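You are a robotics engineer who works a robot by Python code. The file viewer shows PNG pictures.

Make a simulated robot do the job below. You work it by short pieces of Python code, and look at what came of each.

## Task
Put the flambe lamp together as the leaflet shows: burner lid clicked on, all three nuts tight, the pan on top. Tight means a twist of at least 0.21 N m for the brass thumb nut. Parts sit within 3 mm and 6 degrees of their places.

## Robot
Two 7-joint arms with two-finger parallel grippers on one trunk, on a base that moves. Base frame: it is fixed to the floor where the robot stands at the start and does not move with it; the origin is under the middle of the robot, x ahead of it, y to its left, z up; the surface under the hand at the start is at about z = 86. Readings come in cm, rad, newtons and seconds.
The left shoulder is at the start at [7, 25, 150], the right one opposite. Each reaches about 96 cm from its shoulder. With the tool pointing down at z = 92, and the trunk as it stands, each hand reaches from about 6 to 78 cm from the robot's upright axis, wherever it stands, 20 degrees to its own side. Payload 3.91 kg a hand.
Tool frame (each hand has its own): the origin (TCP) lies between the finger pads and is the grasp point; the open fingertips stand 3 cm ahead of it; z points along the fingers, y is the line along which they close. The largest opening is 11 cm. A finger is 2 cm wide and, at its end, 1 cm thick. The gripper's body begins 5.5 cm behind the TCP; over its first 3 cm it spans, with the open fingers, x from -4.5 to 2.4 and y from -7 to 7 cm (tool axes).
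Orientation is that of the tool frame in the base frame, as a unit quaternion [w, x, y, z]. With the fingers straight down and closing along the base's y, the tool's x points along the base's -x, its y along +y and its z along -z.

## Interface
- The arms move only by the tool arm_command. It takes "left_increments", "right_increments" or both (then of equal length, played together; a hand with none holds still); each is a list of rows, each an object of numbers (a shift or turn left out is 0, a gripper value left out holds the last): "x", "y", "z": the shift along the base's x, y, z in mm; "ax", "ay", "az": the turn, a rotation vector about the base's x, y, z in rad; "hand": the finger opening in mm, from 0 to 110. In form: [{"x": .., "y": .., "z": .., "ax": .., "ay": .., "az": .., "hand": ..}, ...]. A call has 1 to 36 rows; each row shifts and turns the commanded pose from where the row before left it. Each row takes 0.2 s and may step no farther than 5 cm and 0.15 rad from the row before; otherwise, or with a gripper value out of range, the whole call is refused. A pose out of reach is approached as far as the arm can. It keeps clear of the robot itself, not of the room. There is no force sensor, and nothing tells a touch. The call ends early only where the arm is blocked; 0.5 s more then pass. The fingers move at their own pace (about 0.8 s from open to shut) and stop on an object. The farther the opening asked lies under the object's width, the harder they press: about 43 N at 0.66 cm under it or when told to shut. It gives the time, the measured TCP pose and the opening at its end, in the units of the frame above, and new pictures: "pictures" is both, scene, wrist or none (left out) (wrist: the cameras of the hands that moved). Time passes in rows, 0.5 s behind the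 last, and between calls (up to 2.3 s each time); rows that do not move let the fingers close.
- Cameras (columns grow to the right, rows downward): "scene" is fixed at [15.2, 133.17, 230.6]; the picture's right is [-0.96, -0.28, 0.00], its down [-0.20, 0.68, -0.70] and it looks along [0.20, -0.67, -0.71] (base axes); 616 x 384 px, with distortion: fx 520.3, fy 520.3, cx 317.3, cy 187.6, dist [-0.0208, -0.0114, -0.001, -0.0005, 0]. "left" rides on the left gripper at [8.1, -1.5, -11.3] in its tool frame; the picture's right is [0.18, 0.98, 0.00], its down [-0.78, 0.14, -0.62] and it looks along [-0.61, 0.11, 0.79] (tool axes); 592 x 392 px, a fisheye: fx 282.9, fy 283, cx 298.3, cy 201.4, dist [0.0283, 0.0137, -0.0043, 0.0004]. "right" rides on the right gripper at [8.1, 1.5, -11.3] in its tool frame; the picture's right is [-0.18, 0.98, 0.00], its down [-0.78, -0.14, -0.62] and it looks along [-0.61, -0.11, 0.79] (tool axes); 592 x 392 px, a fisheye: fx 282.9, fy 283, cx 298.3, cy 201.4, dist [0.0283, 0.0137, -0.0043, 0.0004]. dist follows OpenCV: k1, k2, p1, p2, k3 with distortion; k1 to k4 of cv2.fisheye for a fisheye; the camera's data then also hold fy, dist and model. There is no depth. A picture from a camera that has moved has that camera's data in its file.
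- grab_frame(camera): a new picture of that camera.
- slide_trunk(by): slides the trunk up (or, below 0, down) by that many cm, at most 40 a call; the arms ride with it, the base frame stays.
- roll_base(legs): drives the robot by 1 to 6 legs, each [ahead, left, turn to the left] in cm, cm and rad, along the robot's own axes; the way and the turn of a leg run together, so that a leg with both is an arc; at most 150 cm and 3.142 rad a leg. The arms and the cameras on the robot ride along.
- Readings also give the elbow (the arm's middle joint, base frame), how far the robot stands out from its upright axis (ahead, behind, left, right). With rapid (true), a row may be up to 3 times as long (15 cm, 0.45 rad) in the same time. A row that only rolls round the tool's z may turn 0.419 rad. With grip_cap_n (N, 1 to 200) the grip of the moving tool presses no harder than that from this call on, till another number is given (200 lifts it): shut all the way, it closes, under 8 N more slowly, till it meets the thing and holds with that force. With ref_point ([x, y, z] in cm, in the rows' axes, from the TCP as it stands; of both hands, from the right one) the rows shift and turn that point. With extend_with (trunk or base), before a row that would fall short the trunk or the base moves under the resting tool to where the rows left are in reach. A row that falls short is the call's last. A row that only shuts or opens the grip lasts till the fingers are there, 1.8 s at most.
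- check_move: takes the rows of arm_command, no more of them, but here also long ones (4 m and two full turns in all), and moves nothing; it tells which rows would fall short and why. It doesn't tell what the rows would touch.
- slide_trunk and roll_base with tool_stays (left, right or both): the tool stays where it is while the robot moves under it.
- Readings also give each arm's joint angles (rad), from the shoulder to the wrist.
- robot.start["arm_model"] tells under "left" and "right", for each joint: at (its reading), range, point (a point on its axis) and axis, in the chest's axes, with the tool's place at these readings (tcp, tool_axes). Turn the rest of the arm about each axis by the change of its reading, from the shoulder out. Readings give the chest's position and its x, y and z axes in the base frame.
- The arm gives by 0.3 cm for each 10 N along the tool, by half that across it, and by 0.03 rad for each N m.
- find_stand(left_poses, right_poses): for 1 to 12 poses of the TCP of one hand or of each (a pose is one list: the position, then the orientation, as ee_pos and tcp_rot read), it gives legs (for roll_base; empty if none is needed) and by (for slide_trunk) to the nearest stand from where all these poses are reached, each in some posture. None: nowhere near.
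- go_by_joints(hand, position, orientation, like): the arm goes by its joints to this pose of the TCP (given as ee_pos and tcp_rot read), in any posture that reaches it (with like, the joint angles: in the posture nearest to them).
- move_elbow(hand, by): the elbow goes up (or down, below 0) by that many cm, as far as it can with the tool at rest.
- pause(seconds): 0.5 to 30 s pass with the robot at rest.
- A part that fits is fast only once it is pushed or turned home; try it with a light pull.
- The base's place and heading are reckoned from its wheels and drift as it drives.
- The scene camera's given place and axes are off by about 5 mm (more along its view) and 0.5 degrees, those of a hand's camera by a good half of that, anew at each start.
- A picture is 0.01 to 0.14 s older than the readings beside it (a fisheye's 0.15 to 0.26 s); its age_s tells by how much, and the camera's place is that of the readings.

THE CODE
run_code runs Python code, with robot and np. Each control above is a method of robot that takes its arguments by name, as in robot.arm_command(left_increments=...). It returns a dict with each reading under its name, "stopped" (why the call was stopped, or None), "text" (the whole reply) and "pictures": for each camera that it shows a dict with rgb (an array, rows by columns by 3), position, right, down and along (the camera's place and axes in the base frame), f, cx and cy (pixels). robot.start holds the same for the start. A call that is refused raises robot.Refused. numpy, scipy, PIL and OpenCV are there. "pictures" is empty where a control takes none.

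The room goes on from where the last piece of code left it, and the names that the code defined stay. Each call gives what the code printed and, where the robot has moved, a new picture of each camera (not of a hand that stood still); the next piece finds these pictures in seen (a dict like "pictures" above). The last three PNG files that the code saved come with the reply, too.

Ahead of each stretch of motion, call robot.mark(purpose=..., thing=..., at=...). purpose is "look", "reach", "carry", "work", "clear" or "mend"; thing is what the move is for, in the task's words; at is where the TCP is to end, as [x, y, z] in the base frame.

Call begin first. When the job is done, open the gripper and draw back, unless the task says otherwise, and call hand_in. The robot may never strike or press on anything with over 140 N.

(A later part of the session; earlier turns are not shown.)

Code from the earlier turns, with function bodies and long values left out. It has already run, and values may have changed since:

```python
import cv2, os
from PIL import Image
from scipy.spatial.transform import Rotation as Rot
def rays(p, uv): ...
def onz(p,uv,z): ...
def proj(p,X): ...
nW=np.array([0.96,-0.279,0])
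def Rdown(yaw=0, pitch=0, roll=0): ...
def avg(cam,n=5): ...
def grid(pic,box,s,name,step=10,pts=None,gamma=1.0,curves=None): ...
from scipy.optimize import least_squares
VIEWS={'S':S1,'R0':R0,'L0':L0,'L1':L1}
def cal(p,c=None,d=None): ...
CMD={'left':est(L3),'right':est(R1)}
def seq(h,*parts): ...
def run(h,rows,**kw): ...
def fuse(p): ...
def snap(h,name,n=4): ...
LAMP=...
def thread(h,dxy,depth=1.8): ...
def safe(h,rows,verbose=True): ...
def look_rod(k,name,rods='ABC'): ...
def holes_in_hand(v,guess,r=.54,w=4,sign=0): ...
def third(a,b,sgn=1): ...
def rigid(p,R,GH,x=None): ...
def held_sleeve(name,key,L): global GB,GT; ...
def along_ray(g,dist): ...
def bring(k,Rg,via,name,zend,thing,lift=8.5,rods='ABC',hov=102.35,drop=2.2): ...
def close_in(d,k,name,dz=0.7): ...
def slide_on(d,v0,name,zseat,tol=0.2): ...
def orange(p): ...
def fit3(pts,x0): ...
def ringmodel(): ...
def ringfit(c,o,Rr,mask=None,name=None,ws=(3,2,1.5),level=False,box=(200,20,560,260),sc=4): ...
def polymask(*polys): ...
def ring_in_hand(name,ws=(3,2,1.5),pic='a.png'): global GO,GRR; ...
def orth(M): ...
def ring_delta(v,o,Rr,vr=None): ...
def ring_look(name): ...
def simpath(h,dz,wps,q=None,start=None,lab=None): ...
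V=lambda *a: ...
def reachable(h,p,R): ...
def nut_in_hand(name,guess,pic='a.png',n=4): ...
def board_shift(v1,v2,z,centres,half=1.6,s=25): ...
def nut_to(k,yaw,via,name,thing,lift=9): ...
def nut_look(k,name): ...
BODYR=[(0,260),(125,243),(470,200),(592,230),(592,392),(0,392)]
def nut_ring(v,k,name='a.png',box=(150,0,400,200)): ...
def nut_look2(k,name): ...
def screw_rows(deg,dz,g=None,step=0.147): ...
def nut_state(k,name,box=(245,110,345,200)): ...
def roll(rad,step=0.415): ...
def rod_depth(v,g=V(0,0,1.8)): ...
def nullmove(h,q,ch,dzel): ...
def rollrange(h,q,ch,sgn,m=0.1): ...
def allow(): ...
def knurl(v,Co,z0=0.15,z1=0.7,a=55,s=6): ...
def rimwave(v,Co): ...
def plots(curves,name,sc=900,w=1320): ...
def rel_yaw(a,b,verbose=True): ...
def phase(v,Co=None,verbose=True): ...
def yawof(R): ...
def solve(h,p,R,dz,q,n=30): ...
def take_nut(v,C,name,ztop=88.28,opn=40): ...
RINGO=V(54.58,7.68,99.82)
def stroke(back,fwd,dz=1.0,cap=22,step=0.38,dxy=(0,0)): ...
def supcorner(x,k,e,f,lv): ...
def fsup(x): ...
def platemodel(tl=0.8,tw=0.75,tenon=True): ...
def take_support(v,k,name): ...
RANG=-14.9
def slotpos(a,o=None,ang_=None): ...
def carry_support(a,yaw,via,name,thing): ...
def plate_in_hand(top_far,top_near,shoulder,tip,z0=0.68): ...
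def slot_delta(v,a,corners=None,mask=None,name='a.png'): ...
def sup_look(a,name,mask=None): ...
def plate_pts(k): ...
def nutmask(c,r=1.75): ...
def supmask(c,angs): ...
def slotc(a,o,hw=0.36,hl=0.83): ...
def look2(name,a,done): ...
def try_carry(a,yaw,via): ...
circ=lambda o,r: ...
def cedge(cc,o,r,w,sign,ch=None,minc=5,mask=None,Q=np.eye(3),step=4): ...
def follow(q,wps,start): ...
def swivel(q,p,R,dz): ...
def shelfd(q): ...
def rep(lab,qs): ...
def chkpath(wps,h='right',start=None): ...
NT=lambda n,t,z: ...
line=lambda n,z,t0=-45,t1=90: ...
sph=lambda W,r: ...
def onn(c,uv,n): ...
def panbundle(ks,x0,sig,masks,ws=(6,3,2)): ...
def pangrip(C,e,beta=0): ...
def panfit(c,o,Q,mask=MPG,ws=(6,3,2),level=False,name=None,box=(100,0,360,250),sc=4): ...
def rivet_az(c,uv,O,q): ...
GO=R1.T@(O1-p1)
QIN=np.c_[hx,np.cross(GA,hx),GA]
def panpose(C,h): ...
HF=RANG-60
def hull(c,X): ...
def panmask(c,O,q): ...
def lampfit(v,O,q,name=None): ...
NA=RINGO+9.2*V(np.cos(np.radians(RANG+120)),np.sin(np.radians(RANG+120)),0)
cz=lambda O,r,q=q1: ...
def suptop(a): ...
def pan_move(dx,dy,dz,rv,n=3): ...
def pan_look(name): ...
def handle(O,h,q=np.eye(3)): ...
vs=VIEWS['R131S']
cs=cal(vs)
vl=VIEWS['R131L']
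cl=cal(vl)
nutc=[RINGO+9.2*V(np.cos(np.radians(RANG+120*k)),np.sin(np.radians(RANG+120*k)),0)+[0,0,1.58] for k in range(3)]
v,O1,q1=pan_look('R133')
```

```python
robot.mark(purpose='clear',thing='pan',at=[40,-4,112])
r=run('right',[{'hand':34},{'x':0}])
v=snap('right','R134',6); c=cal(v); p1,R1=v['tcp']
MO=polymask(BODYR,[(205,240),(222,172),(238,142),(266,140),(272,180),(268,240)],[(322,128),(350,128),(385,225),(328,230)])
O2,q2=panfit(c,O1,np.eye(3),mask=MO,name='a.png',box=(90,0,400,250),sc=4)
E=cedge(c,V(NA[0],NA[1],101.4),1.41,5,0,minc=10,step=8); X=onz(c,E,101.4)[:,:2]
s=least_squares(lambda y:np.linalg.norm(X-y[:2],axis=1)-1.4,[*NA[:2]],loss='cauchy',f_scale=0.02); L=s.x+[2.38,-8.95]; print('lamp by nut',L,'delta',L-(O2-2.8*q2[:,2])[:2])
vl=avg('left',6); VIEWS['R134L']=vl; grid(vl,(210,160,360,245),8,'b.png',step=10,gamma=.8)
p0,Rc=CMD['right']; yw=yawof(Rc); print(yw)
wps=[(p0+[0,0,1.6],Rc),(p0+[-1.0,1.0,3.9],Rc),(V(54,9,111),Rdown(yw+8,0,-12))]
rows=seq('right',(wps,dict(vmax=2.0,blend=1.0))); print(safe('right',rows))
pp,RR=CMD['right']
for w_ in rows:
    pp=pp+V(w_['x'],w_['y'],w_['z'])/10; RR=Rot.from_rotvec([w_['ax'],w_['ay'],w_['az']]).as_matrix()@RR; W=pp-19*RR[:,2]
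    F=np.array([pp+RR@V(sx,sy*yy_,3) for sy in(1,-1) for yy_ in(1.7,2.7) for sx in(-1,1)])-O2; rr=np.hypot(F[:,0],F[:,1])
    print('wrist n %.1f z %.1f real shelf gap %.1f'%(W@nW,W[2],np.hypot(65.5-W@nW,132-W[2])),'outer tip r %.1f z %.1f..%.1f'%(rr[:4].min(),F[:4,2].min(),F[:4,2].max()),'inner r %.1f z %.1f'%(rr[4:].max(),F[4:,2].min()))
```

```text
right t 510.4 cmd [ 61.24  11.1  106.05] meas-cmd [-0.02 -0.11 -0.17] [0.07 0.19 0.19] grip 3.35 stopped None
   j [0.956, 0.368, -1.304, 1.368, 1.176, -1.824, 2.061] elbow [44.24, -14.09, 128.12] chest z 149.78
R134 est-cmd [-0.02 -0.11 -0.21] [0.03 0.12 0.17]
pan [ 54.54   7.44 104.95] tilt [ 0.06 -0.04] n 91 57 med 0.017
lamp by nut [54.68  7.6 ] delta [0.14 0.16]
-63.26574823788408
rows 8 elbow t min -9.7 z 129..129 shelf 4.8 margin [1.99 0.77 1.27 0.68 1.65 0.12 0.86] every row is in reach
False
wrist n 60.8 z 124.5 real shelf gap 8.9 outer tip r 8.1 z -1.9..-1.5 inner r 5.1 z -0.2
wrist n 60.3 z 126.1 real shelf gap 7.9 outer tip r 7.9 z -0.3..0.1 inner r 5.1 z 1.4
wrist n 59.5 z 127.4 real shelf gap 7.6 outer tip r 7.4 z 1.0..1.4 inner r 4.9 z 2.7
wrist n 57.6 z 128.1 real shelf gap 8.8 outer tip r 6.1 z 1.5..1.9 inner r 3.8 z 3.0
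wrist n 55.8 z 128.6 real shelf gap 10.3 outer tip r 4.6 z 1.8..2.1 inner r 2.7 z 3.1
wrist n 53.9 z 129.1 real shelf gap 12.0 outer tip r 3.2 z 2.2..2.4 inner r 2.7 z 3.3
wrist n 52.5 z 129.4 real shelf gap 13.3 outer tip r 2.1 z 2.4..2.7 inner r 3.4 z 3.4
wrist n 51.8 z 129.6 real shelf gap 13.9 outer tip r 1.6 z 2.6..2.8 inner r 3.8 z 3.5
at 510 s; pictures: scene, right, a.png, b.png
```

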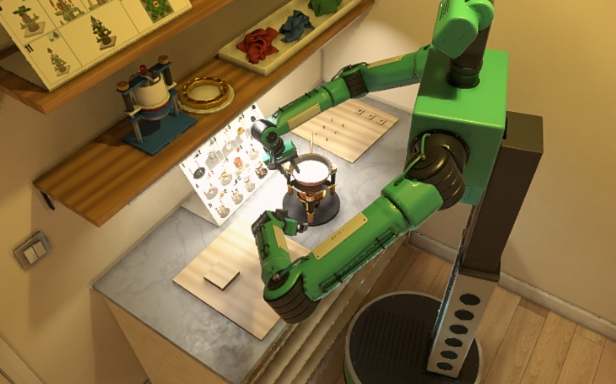

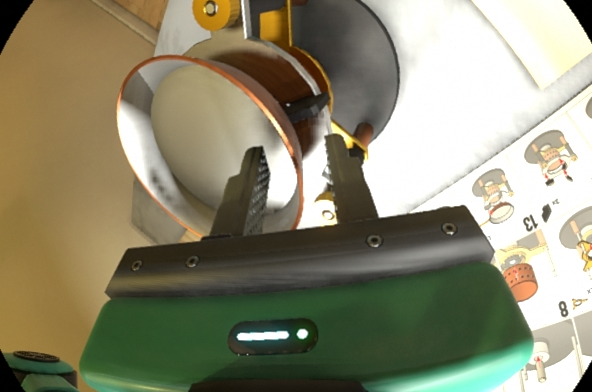

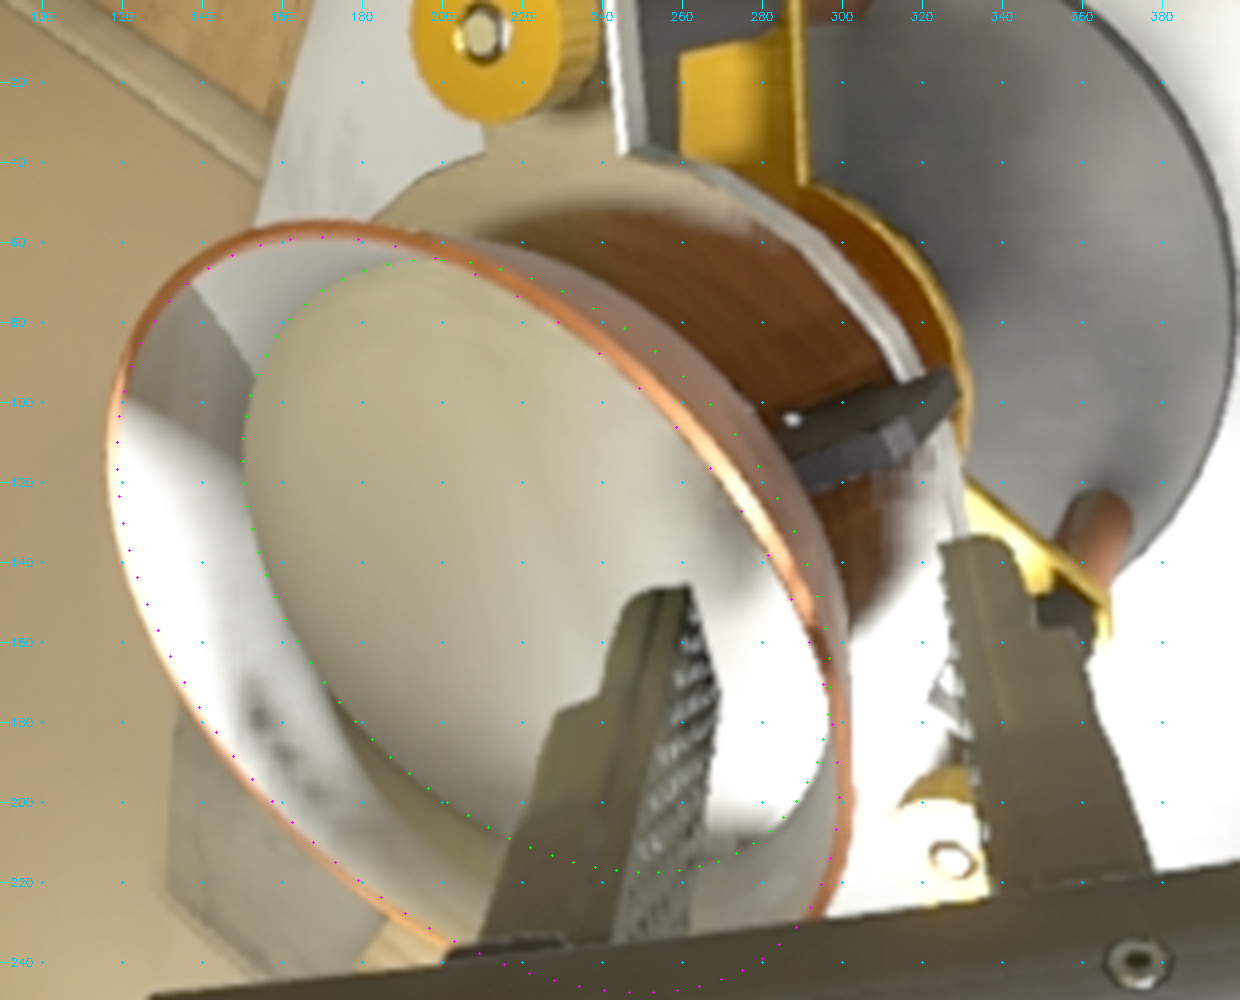

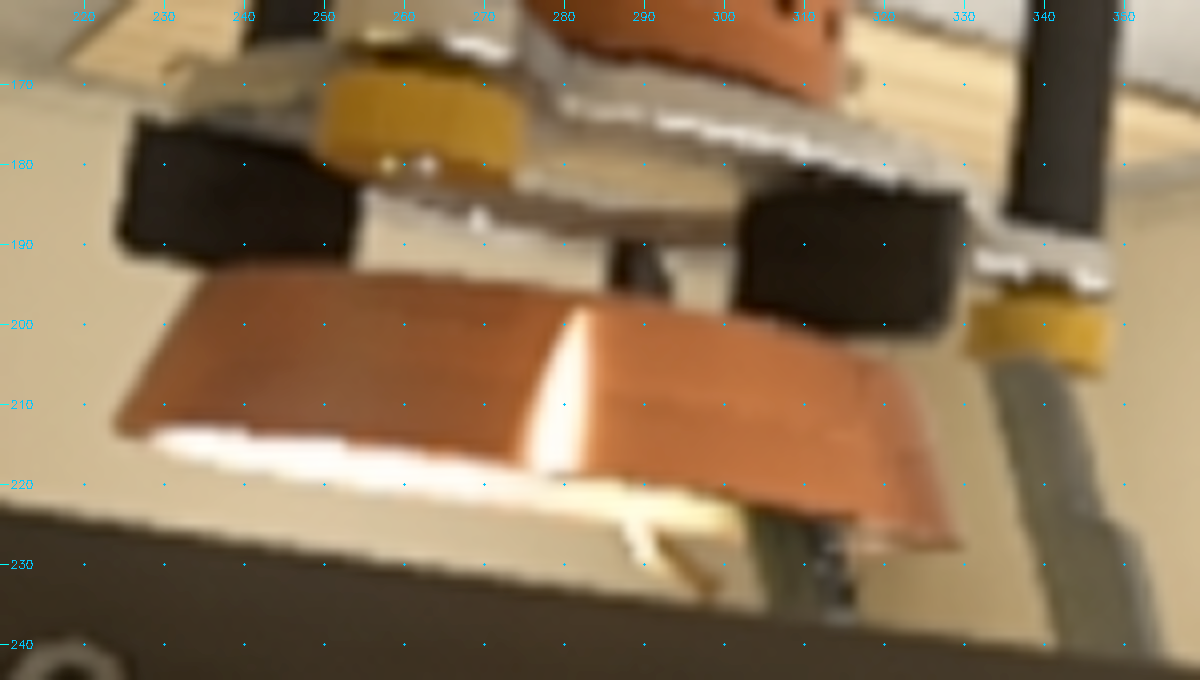

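```python
print(LAMP)
v8=fuse(avg('right',12)); c8=cal(v8); VIEWS['R134b']=v8
O2,q2=panfit(c8,O2,np.eye(3),mask=MO)
Image.fromarray(np.hstack([grid(v8,(190,0,230,40),16,None,step=5),grid(v8,(307,194,347,234),16,None,step=5,gamma=1.5)])).save('a.png')
# rod circle from earlier top views
for k,pts in (('R116',[(237.7,21.6),(97.7,194.2)]),('R122',[(236.3,15.7),(94.8,193.1)])):
    X=onz(cal(VIEWS[k]),pts,101.45); print(k,X[:,:2].ravel(),np.linalg.norm(X[0]-X[1])/3**.5)
vl=avg('left',12); VIEWS['R134L']=vl
Image.fromarray(np.hstack([grid(vl,(215,180,255,220),16,None,step=5),grid(vl,(312,192,352,232),16,None,step=5)])).save('b.png')
```

```text
{'c': array([54.56,  7.74]), 'a': -14.55, 'R': np.float64(9.163810291502951), 'zb': 87.2, 'zt': 101.38}
pan [ 54.54   7.44 104.96] tilt [ 0.06 -0.05] n 91 57 med 0.018
R116 [52.23 16.42 48.17  1.28] 9.0481201659966
R122 [48.25  1.14 63.58  5.28] 9.169524226997337
at 510 s; pictures: a.png, b.png
```

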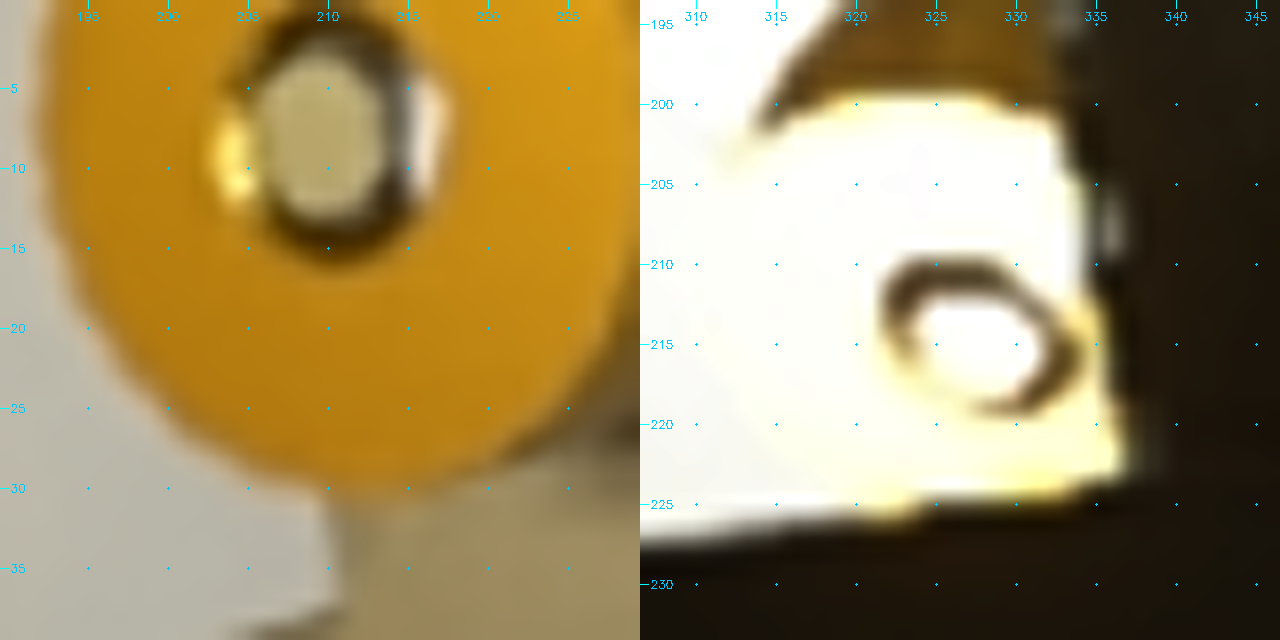

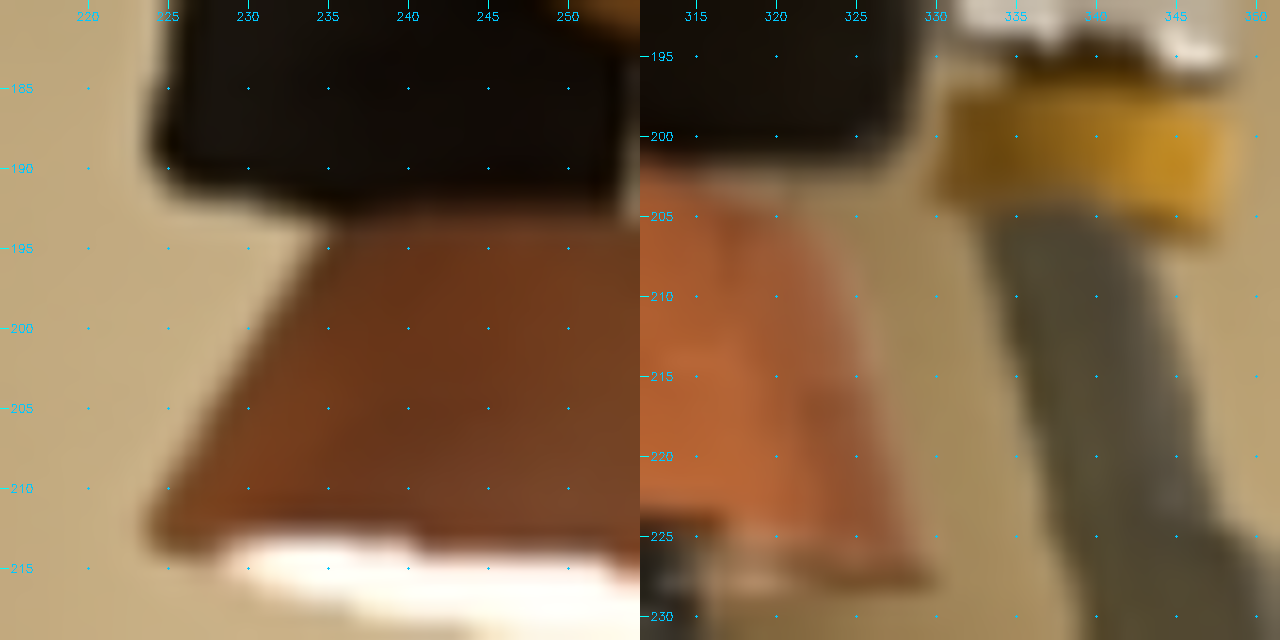

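```python
def rodtops(x,R=9.164): return np.array([V(x[0]+R*np.cos(np.radians(x[3]+120*k)),x[1]+R*np.sin(np.radians(x[3]+120*k)),x[2]) for k in range(3)])
for R_ in (9.10,9.164,9.22):
    s=least_squares(lambda x:(proj(c8,rodtops(x,R_)[:2])-[(327.5,214.8),(209.6,7.8)]).ravel(),[54.5,7.6,101.4,RANG]); print(R_,s.x,'delta',s.x[:2]-O2[:2],'height',O2[2]-s.x[2])
# how the ring sits against the rods, from the three top views
for k,pts,idx in (('R116',[(237.7,21.6),(97.7,194.2)],[1,2]),('R122',[(236.3,15.7),(94.8,193.1)],[2,0])):
    cc=cal(VIEWS[k]); s=least_squares(lambda x:(proj(cc,rodtops(x)[idx])-pts).ravel(),[54.5,7.6,101.4,RANG]); print(k,s.x)
cl=cal(vl); cp=np.array(cl['position'])
def lateral(uv,P0):
    d=rays(cl,np.array([uv],float))[0]; h=V(-d[1],d[0],0); h/=np.linalg.norm(h); return (P0-cp)@h
Ct=V(RINGO[0],RINGO[1],105.05); a,b=lateral((223.5,212.5),Ct),lateral((330,227.6),Ct); print('pan rim: axis beside the rays',a,b,(a+b)/2)
T=rodtops([RINGO[0],RINGO[1],101,RANG]); a,b=lateral((330.2,201),T[0]),lateral((348.2,203),T[0]); print('nut B',a,b,(a+b)/2)
a,b=lateral((249.0,174),T[1]),lateral((275.2,177),T[1]); print('nut A',a,b,(a+b)/2)
grid(vl,(240,155,290,195),16,'a.png',step=5)
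```

```text
9.1 [ 54.72   7.77 101.47 -14.74] delta [0.17 0.33] height 3.4824522927264496
9.164 [ 54.66   7.68 101.37 -14.74] delta [0.12 0.24] height 3.5819283873604206
9.22 [ 54.61   7.6  101.29 -14.74] delta [0.07 0.16] height 3.668969970165122
R116 [ 54.57   7.54 101.27 -15.  ]
R122 [ 54.72   7.63 101.46 -14.88]
pan rim: axis beside the rays 7.558960960032238 -7.234688329733794 0.16213631514922167
nut B 1.4106111084352697 -1.338918198979921 0.03584645472767434
nut A 1.5863133579375468 -1.2910837610009234 0.14761479846831171
at 510 s; pictures: a.png
```

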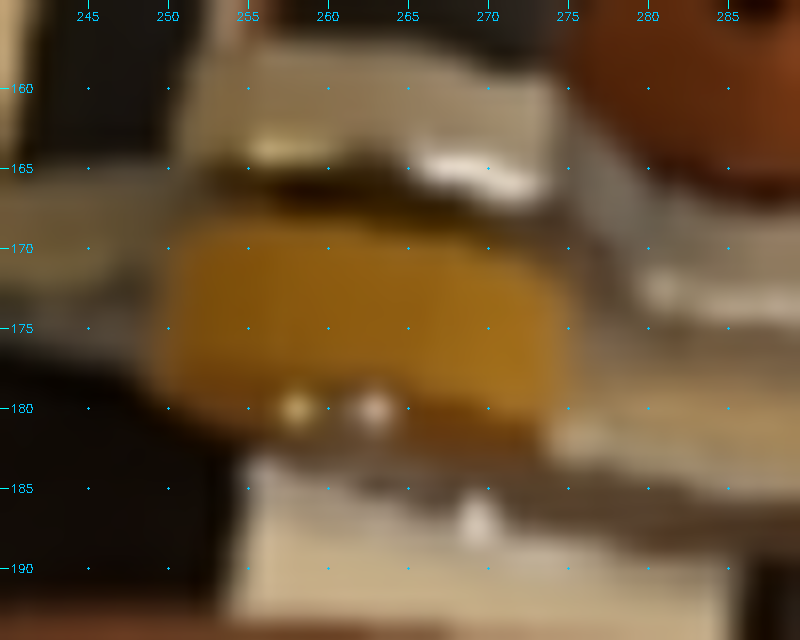

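```python
def zat(uv,P0):
    d=rays(cl,np.array([uv],float))[0]; s=((P0-cp)[:2]@d[:2])/(d[:2]@d[:2]); return (cp+s*d)[2]
Cp=V(54.5,7.5,105); T=rodtops([54.58,7.70,101.4,-14.8])
zl,zr=zat((224.4,212.6),Cp+[-7.25,1.3,0]),zat((329,227.2),Cp+[7.25,1.3,0]); print('bead',zl,zr)
print('nut A top',zat((262,180.3),T[1]),'nut B top',zat((330.2,204.2),T[0]+[-1.4,0,0]),zat((347.3,206.7),T[0]+[1.4,0,0]))
print('support tops',zat((228,191.9),suptop(RANG+180)[6]),zat((322,201.9),suptop(RANG+60)[5]))
# scene: rim and nut tops
vs=avg('scene',24); VIEWS['R134S']=vs; cs=cal(vs)
grid(vs,(280,145,342,207),16,'a.png',step=5,gamma=1.3,curves=[proj(cs,circ(V(RINGO[0],RINGO[1],105.03),7.42)),proj(cs,np.vstack([circ(t,1.41)[::3] for t in T])),proj(cs,circ(V(RINGO[0],RINGO[1],102.77),6.19))])
```

```text
bead 105.04832053130878 105.07066095003493
nut A top 101.36575252632238 nut B top 101.45978883239816 101.46747704769012
support tops 102.2892941830963 102.24729688644804
at 510 s; pictures: a.png
```

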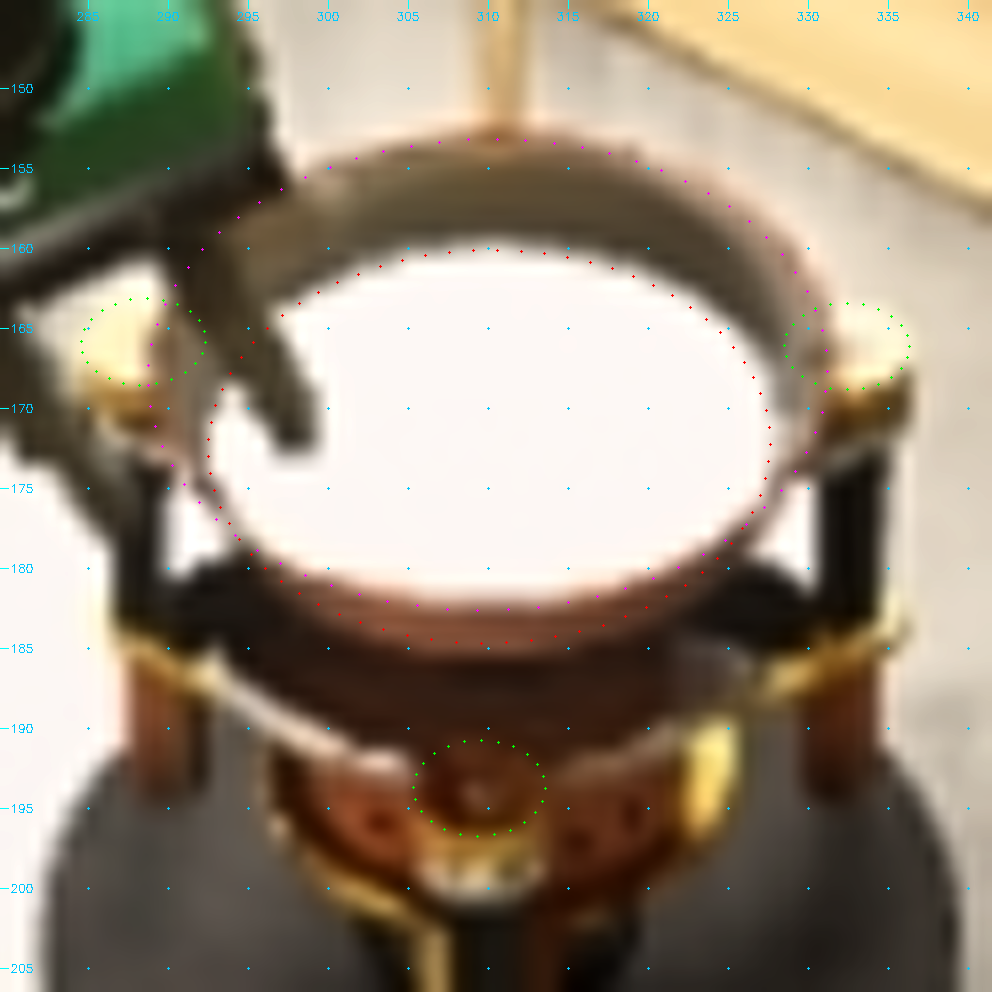

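```python
p1,R1=VIEWS['R134']['tcp']; print('pan in tool',R1.T@(O2-p1),GO)
robot.mark(purpose='mend',thing='pan, centred on the supports',at=[61.3,11.25,106.15])
rows=[{'hand':0},{'x':0}]+pan_move(0.0,0.03,0.16,[0,0,0],n=1)+pan_move(0.05,0.11,0.04,[0,-0.2,0],n=2)
r=run('right',rows); v,O1,q1=pan_look('R135')
```

```text
pan in tool [-0.1  -6.66  3.67] [-0.05 -6.66  3.74]
right t 512.0 cmd [ 61.28  11.24 106.27] meas-cmd [-0.13 -0.04 -0.2 ] [-0.02 -0.4   0.08] grip 0.26 stopped None
   j [0.955, 0.37, -1.304, 1.379, 1.169, -1.82, 2.072] elbow [44.06, -14.58, 128.51] chest z 149.82
R135 est-cmd [-0.11 -0.02 -0.2 ] [-0.02 -0.38  0.12]
pan [ 54.51   7.72 105.13] tilt [-0.24 -0.09] n 76 56 med 0.016
in tool [-0.06 -6.64  3.64]
ring o [54.45  7.77 99.77] rot [-0. -0.  0.] n 31 med 0.15
lamp by ring [54.46  7.79] by nut [54.6  7.8] pan bottom [ 54.52   7.73 102.33] delta [-0.05  0.06] [0.08 0.07]
at 512 s; pictures: scene, right, b.png, c.png
```

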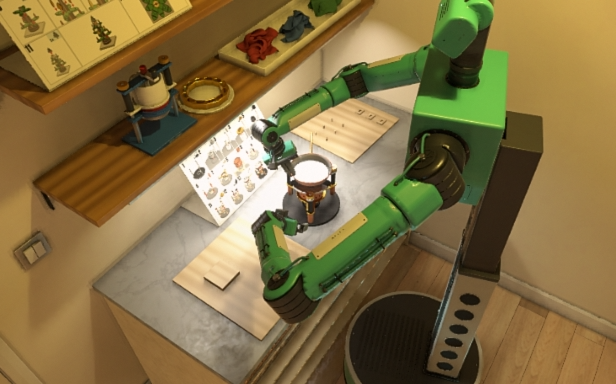

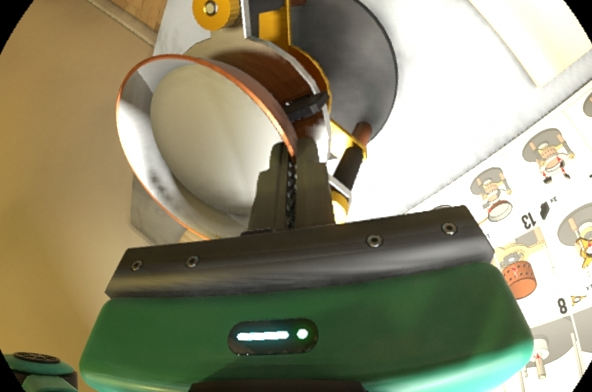

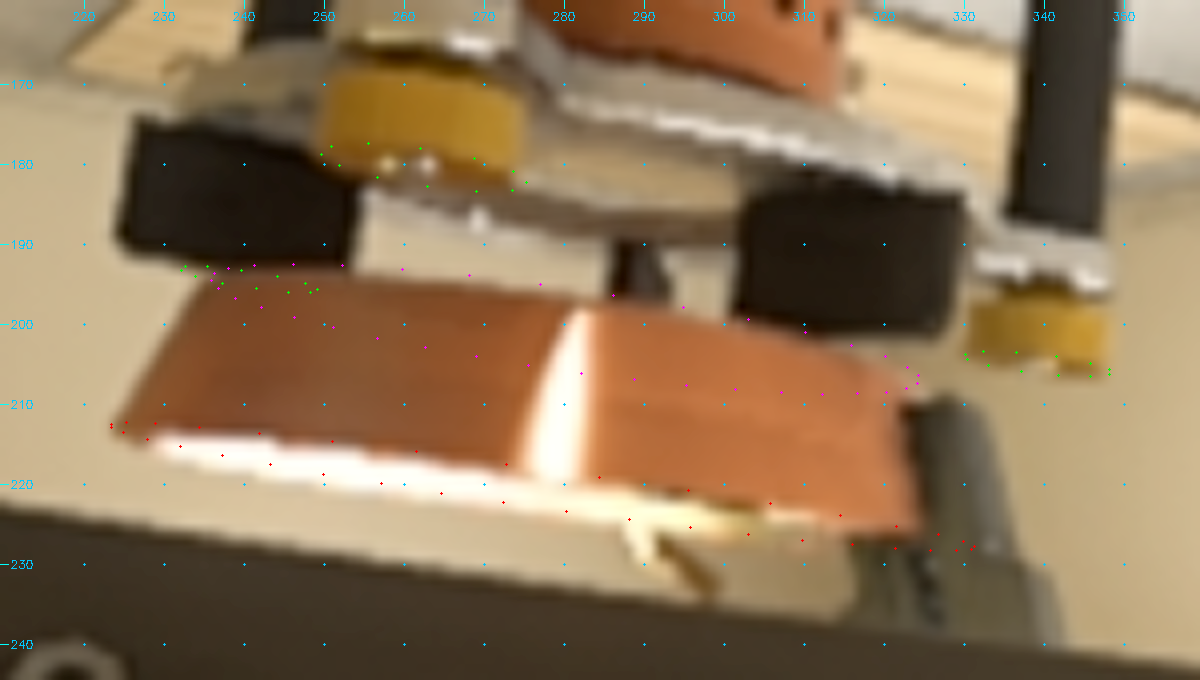

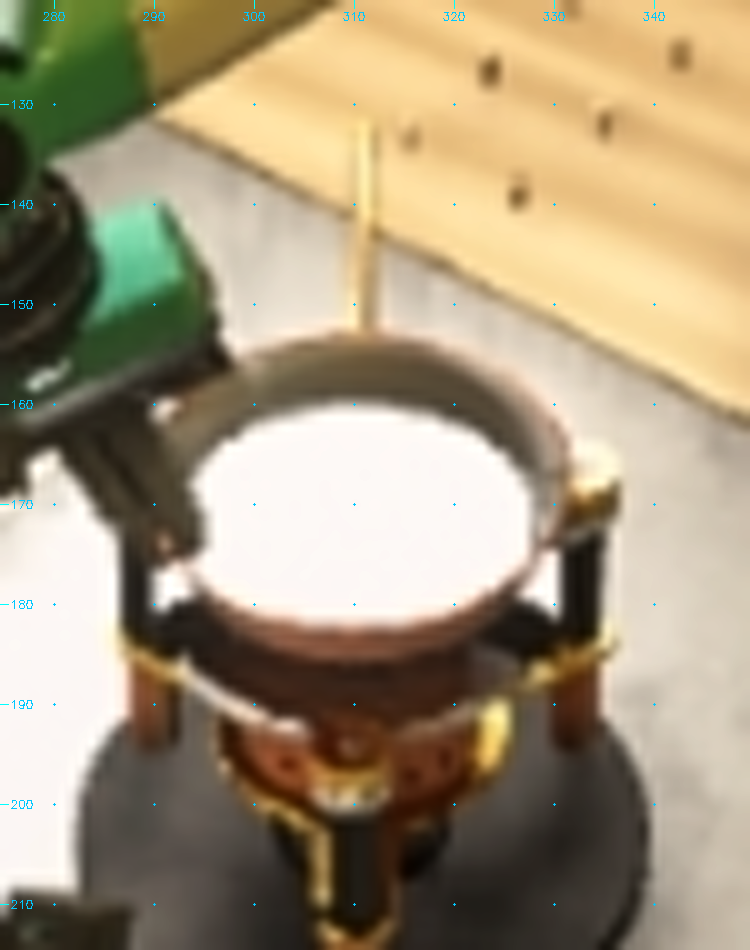

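```python
r=run('right',pan_move(0.03,0.11,0.0,[0,0,0],n=2)); v,O1,q1=pan_look('R136')
```

```text
right t 512.8 cmd [ 61.31  11.35 106.27] meas-cmd [ 0.01 -0.09 -0.29] [-0.02 -0.4   0.08] grip 0.26 stopped None
   j [0.956, 0.368, -1.304, 1.377, 1.169, -1.82, 2.07] elbow [44.0, -14.19, 128.61] chest z 149.82
R136 est-cmd [-0.01 -0.08 -0.27] [ 0.02 -0.4   0.1 ]
pan [ 54.66   7.79 105.08] tilt [-0.17 -0.17] n 76 56 med 0.020
in tool [-0.06 -6.62  3.62]
ring o [54.64  7.77 99.98] rot [ 0.   -0.   -0.04] n 25 med 0.17
lamp by ring [54.58  7.68] by nut [54.68  7.72] pan bottom [ 54.67   7.8  102.28] delta [-0.1  -0.12] [ 0.01 -0.08]
at 513 s; pictures: scene, b.png, c.png
```

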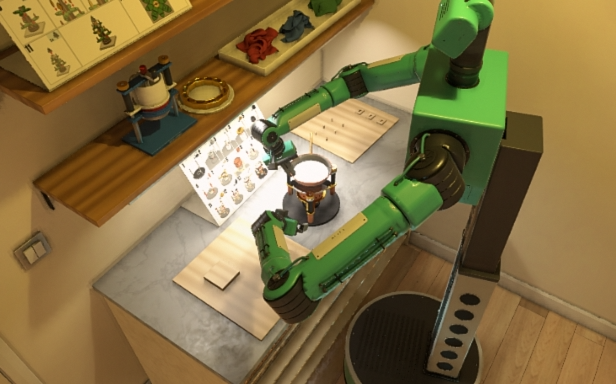

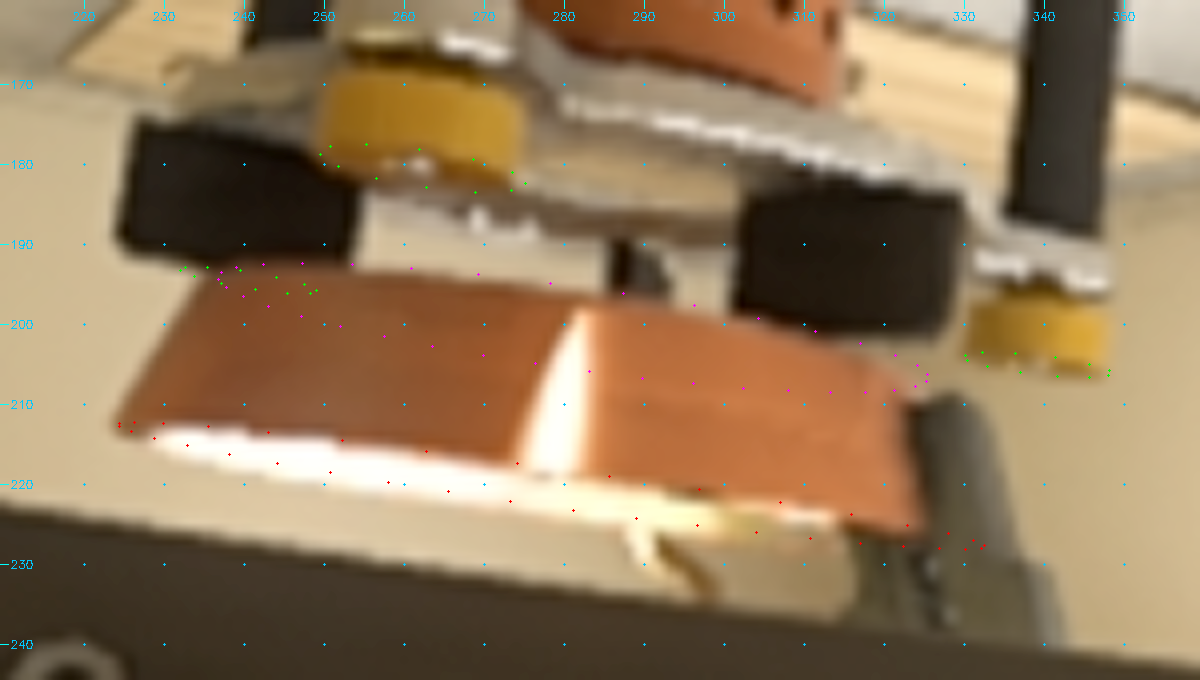

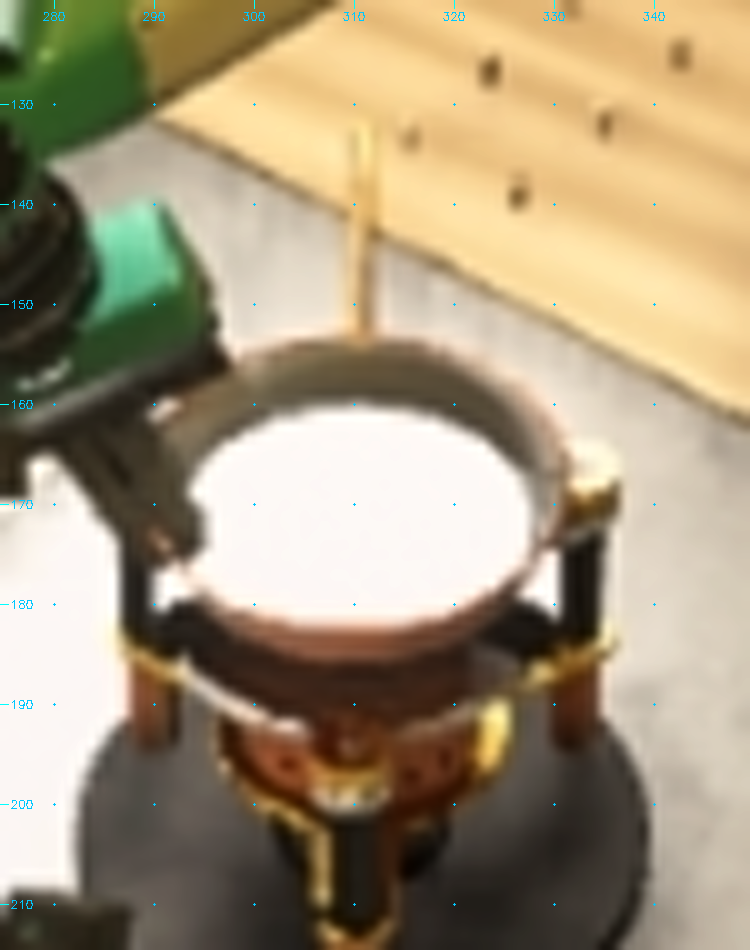

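```python
robot.mark(purpose='clear',thing='pan',at=[40,-4,112])
r=run('right',[{'hand':34},{'x':0}])
v=snap('right','R137',12); c=cal(v)
O2,q2=panfit(c,O1,np.eye(3),mask=MO,name='a.png',box=(90,0,400,250),sc=4)
Image.fromarray(np.hstack([grid(v,(190,0,230,40),16,None,step=5),grid(v,(307,194,347,234),16,None,step=5,gamma=1.5)])).save('b.png')
vl=avg('left',8); VIEWS['R137L']=vl; grid(vl,(210,160,360,245),8,'c.png',step=10,gamma=.8)
```

```text
right t 513.5 cmd [ 61.31  11.35 106.27] meas-cmd [ 0.06 -0.07 -0.05] [-0.31  0.2   0.17] grip 3.37 stopped None
   j [0.958, 0.363, -1.304, 1.367, 1.175, -1.827, 2.066] elbow [44.33, -14.45, 128.52] chest z 149.82
R137 est-cmd [ 0.04 -0.07 -0.07] [-0.23  0.14  0.16]
pan [ 54.63   7.7  105.08] tilt [0.05 0.09] n 93 57 med 0.017
at 514 s; pictures: scene, right, a.png, b.png, c.png
```

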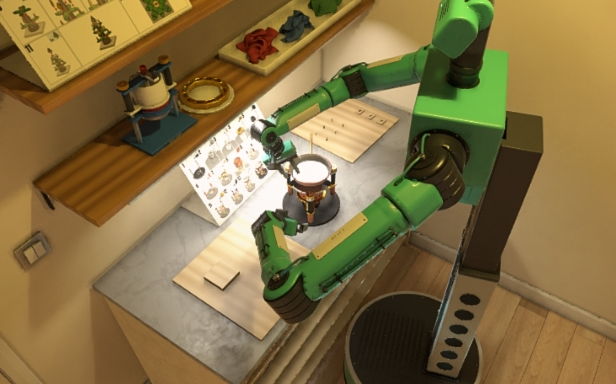

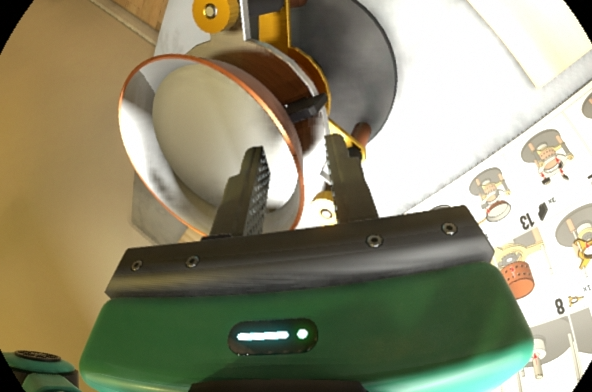

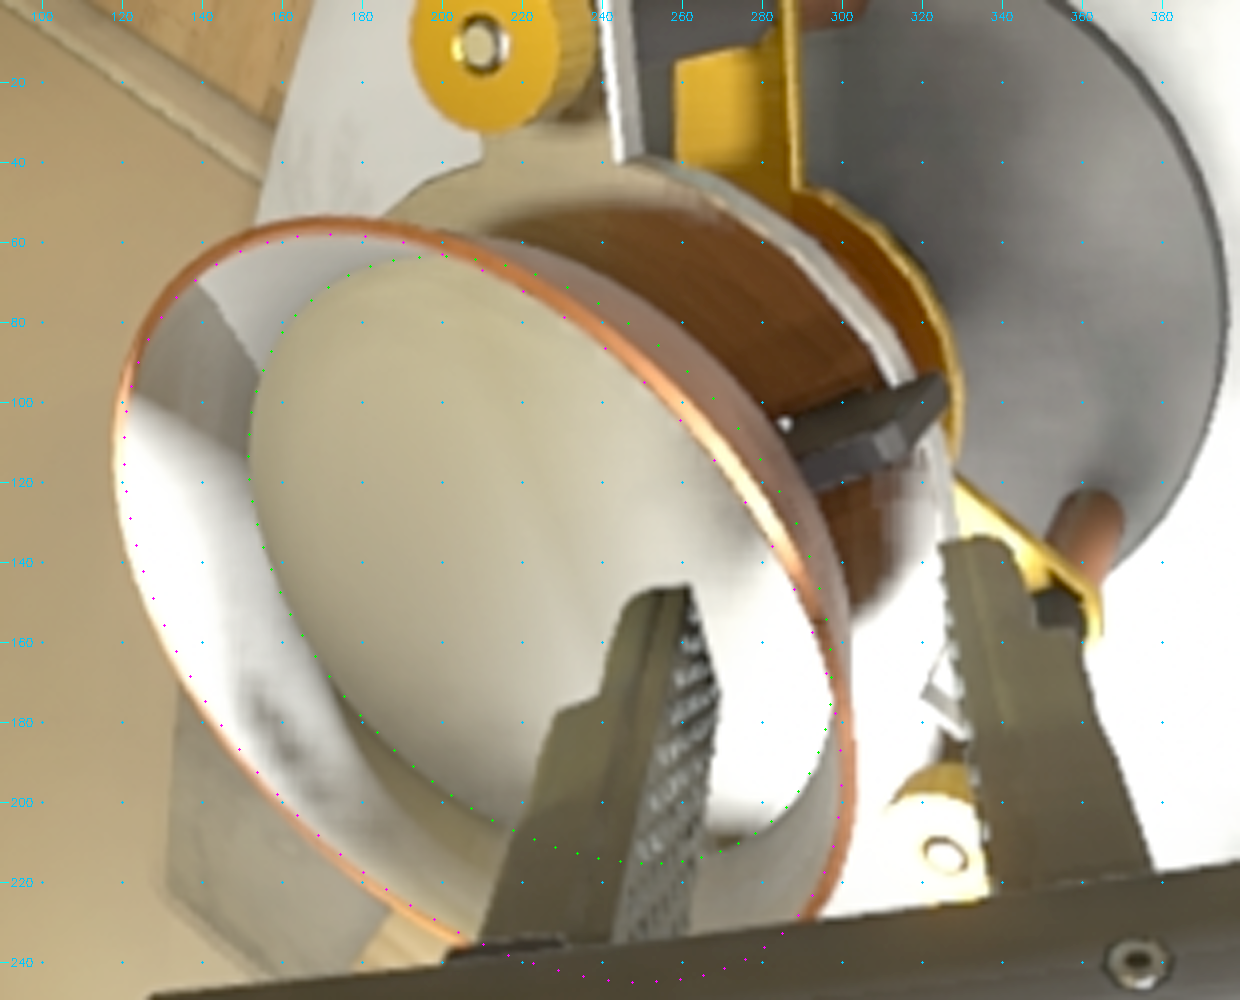

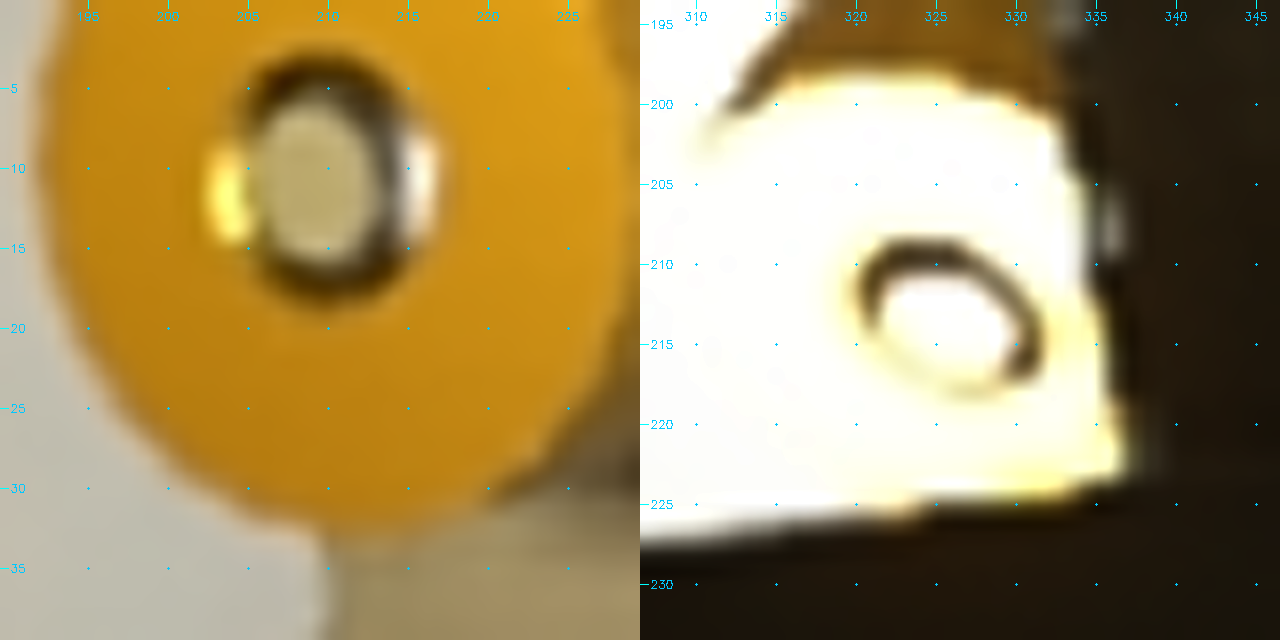

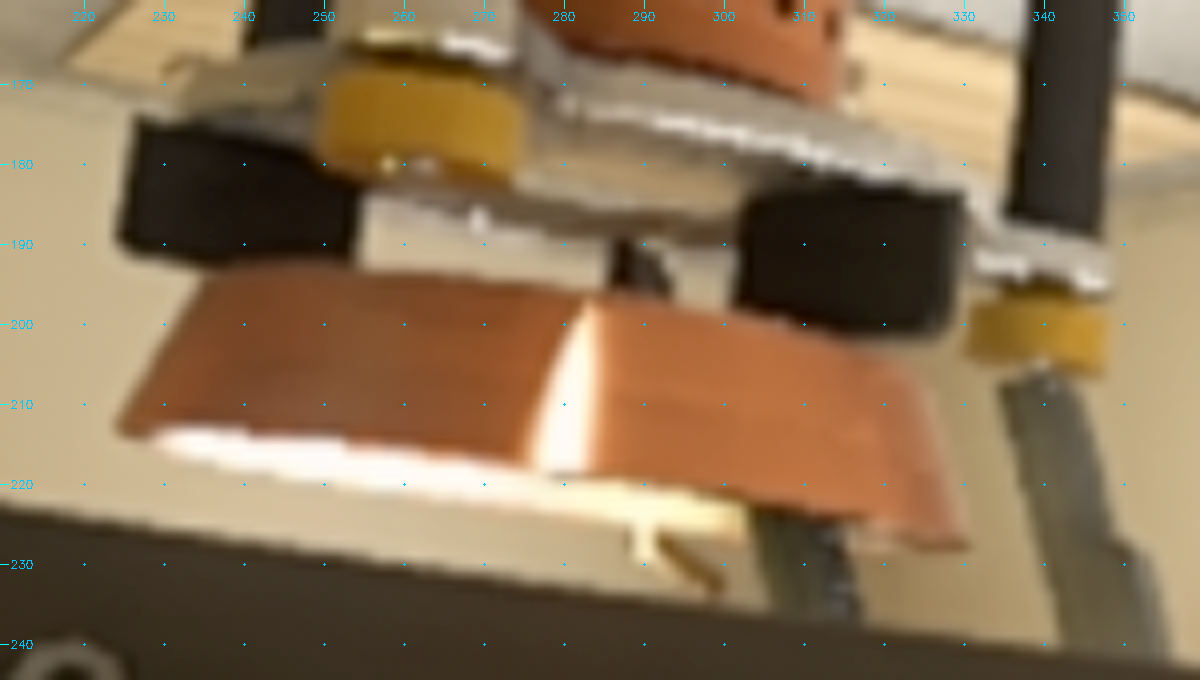

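```python
for R_ in (9.164,9.2):
    s=least_squares(lambda x:(proj(c,rodtops(x,R_)[:2])-[(325.6,213.6),(209.3,11.0)]).ravel(),[54.5,7.6,101.4,RANG]); print(R_,s.x,'delta',s.x[:2]-O2[:2],'height',O2[2]-s.x[2])
p0,Rc=CMD['right']; yw=yawof(Rc)
wps=[(p0+[0,0.2,2.0],Rc),(p0+[-0.8,1.1,3.9],Rc),(V(53,5,112),Rdown(yw+14,0,-6))]
rows=seq('right',(wps,dict(vmax=2.0,blend=0.8))); SHELF=4.5; ok=safe('right',rows); pp,RR=CMD['right']; good=True
for w_ in rows:
    pp=pp+V(w_['x'],w_['y'],w_['z'])/10; RR=Rot.from_rotvec([w_['ax'],w_['ay'],w_['az']]).as_matrix()@RR; W=pp-19*RR[:,2]
    F=np.array([pp+RR@V(sx,sy*yy_,3) for sy in(1,-1) for yy_ in(1.7,2.7) for sx in(-1,0,1)])-O2; rr=np.hypot(F[:,0],F[:,1])
    gap=np.hypot(65.5-W@nW,132-W[2]); rim=np.hypot(rr-7.33,F[:,2]).min(); good&=gap>7 and rim>0.6
    print('shelf %.1f rim %.1f'%(gap,rim),end='; ')
print(ok,good)
if ok and good and np.linalg.norm(s.x[:2]-O2[:2])<0.18:
    r=run('right',rows); v=snap('right','R138',10); c=cal(v); grid(v,(100,0,480,260),3,'a.png',step=20,gamma=.9)
```

```text
9.164 [ 54.66   7.69 101.49 -14.84] delta [ 0.04 -0.  ] height 3.588971193986893
9.2 [ 54.63   7.64 101.44 -14.84] delta [ 0.   -0.06] height 3.64573672490215
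rows 9 elbow t min -15.3 z 129..131 shelf 4.9 margin [1.99 0.77 1.27 0.54 1.65 0.12 0.87] every row is in reach
shelf 8.6 rim 1.5; shelf 7.5 rim 0.9; shelf 7.6 rim 1.7; shelf 8.8 rim 1.9; shelf 10.2 rim 3.2; shelf 11.7 rim 4.7; shelf 13.2 rim 5.0; shelf 14.4 rim 4.5; shelf 15.0 rim 4.3; True True
right t 516.3 cmd [ 53.   5. 112.] meas-cmd [-0.18 -0.06 -0.11] [-0.05  0.03 -0.29] grip 3.37 stopped None
   j [1.016, 0.745, -1.419, 1.97, 1.157, -1.606, 2.068] elbow [39.3, -27.53, 133.97] chest z 149.91
R138 est-cmd [-0.11 -0.03 -0.16] [-0.09  0.02 -0.26]
at 516 s; pictures: scene, right, a.png
```

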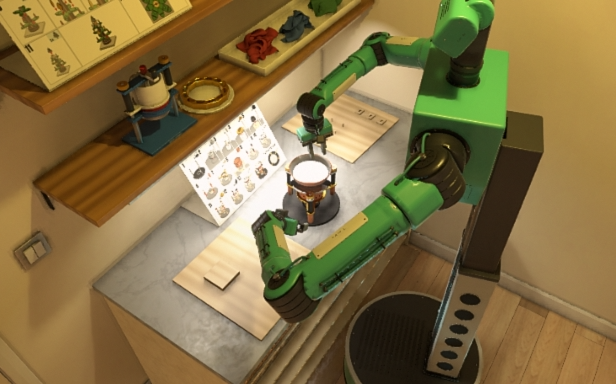

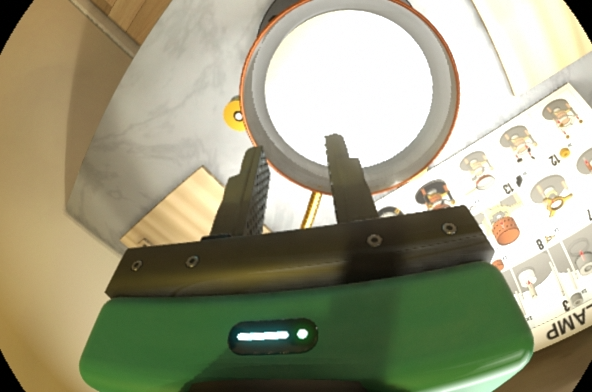

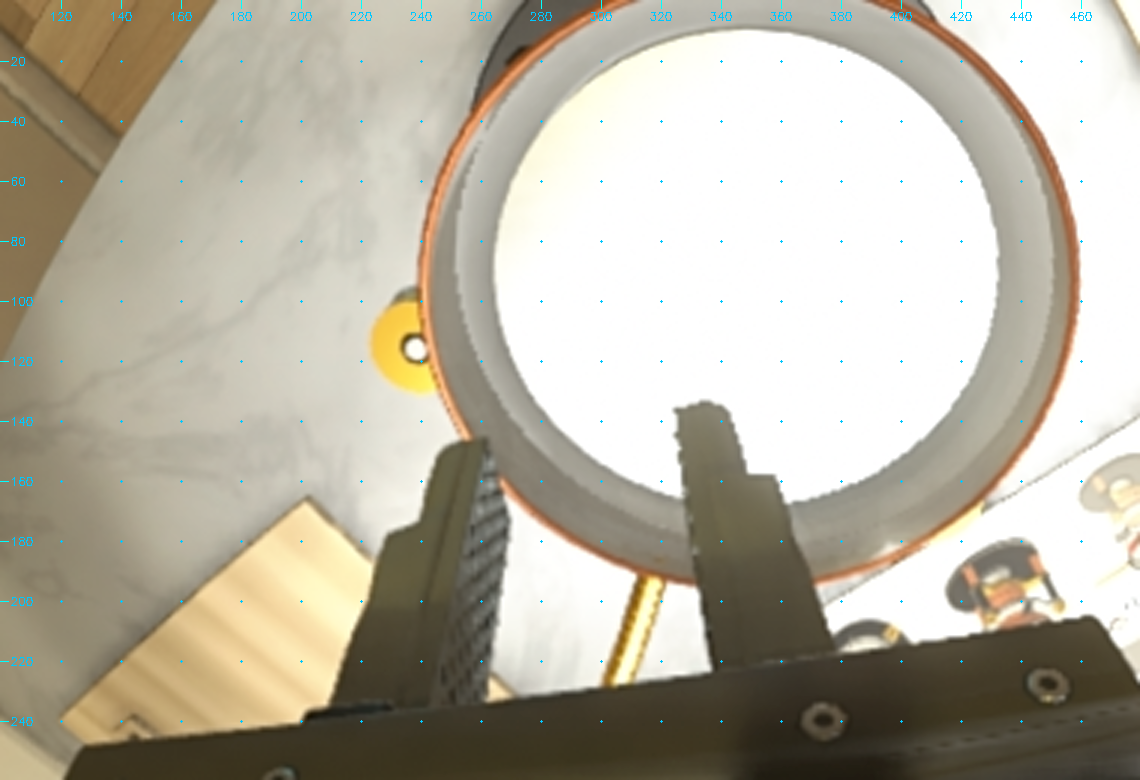

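```python
M3=polymask(BODYR,[(205,240),(222,172),(238,142),(266,140),(274,180),(268,240)],[(320,128),(350,128),(385,225),(328,230)])
O3,q3=panfit(c,O2,np.eye(3),mask=M3,ws=(8,3,2))
Cc=np.ravel(onz(c,[(238.3,115.7)],O3[2]-3.62)); a=np.radians(-14.8+240); print('axis by rod C',Cc[:2]-9.18*np.array([np.cos(a),np.sin(a)]),'pan',O3[:2])
Hh=np.ravel(onz(c,[(306.3,227)],O3[2]+0.3)); print('handle at',np.degrees(np.arctan2(*(Hh-O3)[[1,0]])),'wanted',HF)
SHELF=5.6
rows=seq('right',([(V(36,-10,112),Rdown(-30))],dict(vmax=3.0)))
if safe('right',rows):
    robot.mark(purpose='clear',thing='flambe lamp',at=[36,-10,112])
    r=run('right',rows); v=snap('right','R139')
    vl=avg('left',10); VIEWS['R139L']=vl; im=grid(vl,(205,45,385,240),5,None,step=0,gamma=.8); Image.fromarray(cv2.rotate(im,cv2.ROTATE_180)).save('a.png')
    vs=avg('scene',10); grid(vs,(150,60,440,350),3.5,'b.png',step=0,gamma=1.0)
    im=grid(vl,(215,165,360,240),8,None,step=0,gamma=.6); Image.fromarray(cv2.rotate(im,cv2.ROTATE_180)).save('c.png')
```

```text
pan [ 54.55   7.86 105.04] tilt [0.06 0.35] n 88 109 med 0.017
axis by rod C [54.54  7.81] pan [54.55  7.86]
handle at -73.95507762277262 wanted -74.9
rows 10 elbow t min -33.7 z 134..144 shelf 13.7 margin [1.96 1.17 1.04 0.08 1.71 0.41 0.95] every row is in reach
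right t 518.7 cmd [ 36. -10. 112.] meas-cmd [-0.11 -0.08 -0.15] [-0.31 -0.27 -0.13] grip 3.37 stopped None
   j [0.799, 1.393, -1.491, 2.433, 0.939, -1.253, 1.667] elbow [19.57, -40.83, 143.54] chest z 149.9
R139 est-cmd [-0.05 -0.11 -0.14] [-0.26 -0.2  -0.09]
at 519 s; pictures: scene, right, a.png, b.png, c.png
```

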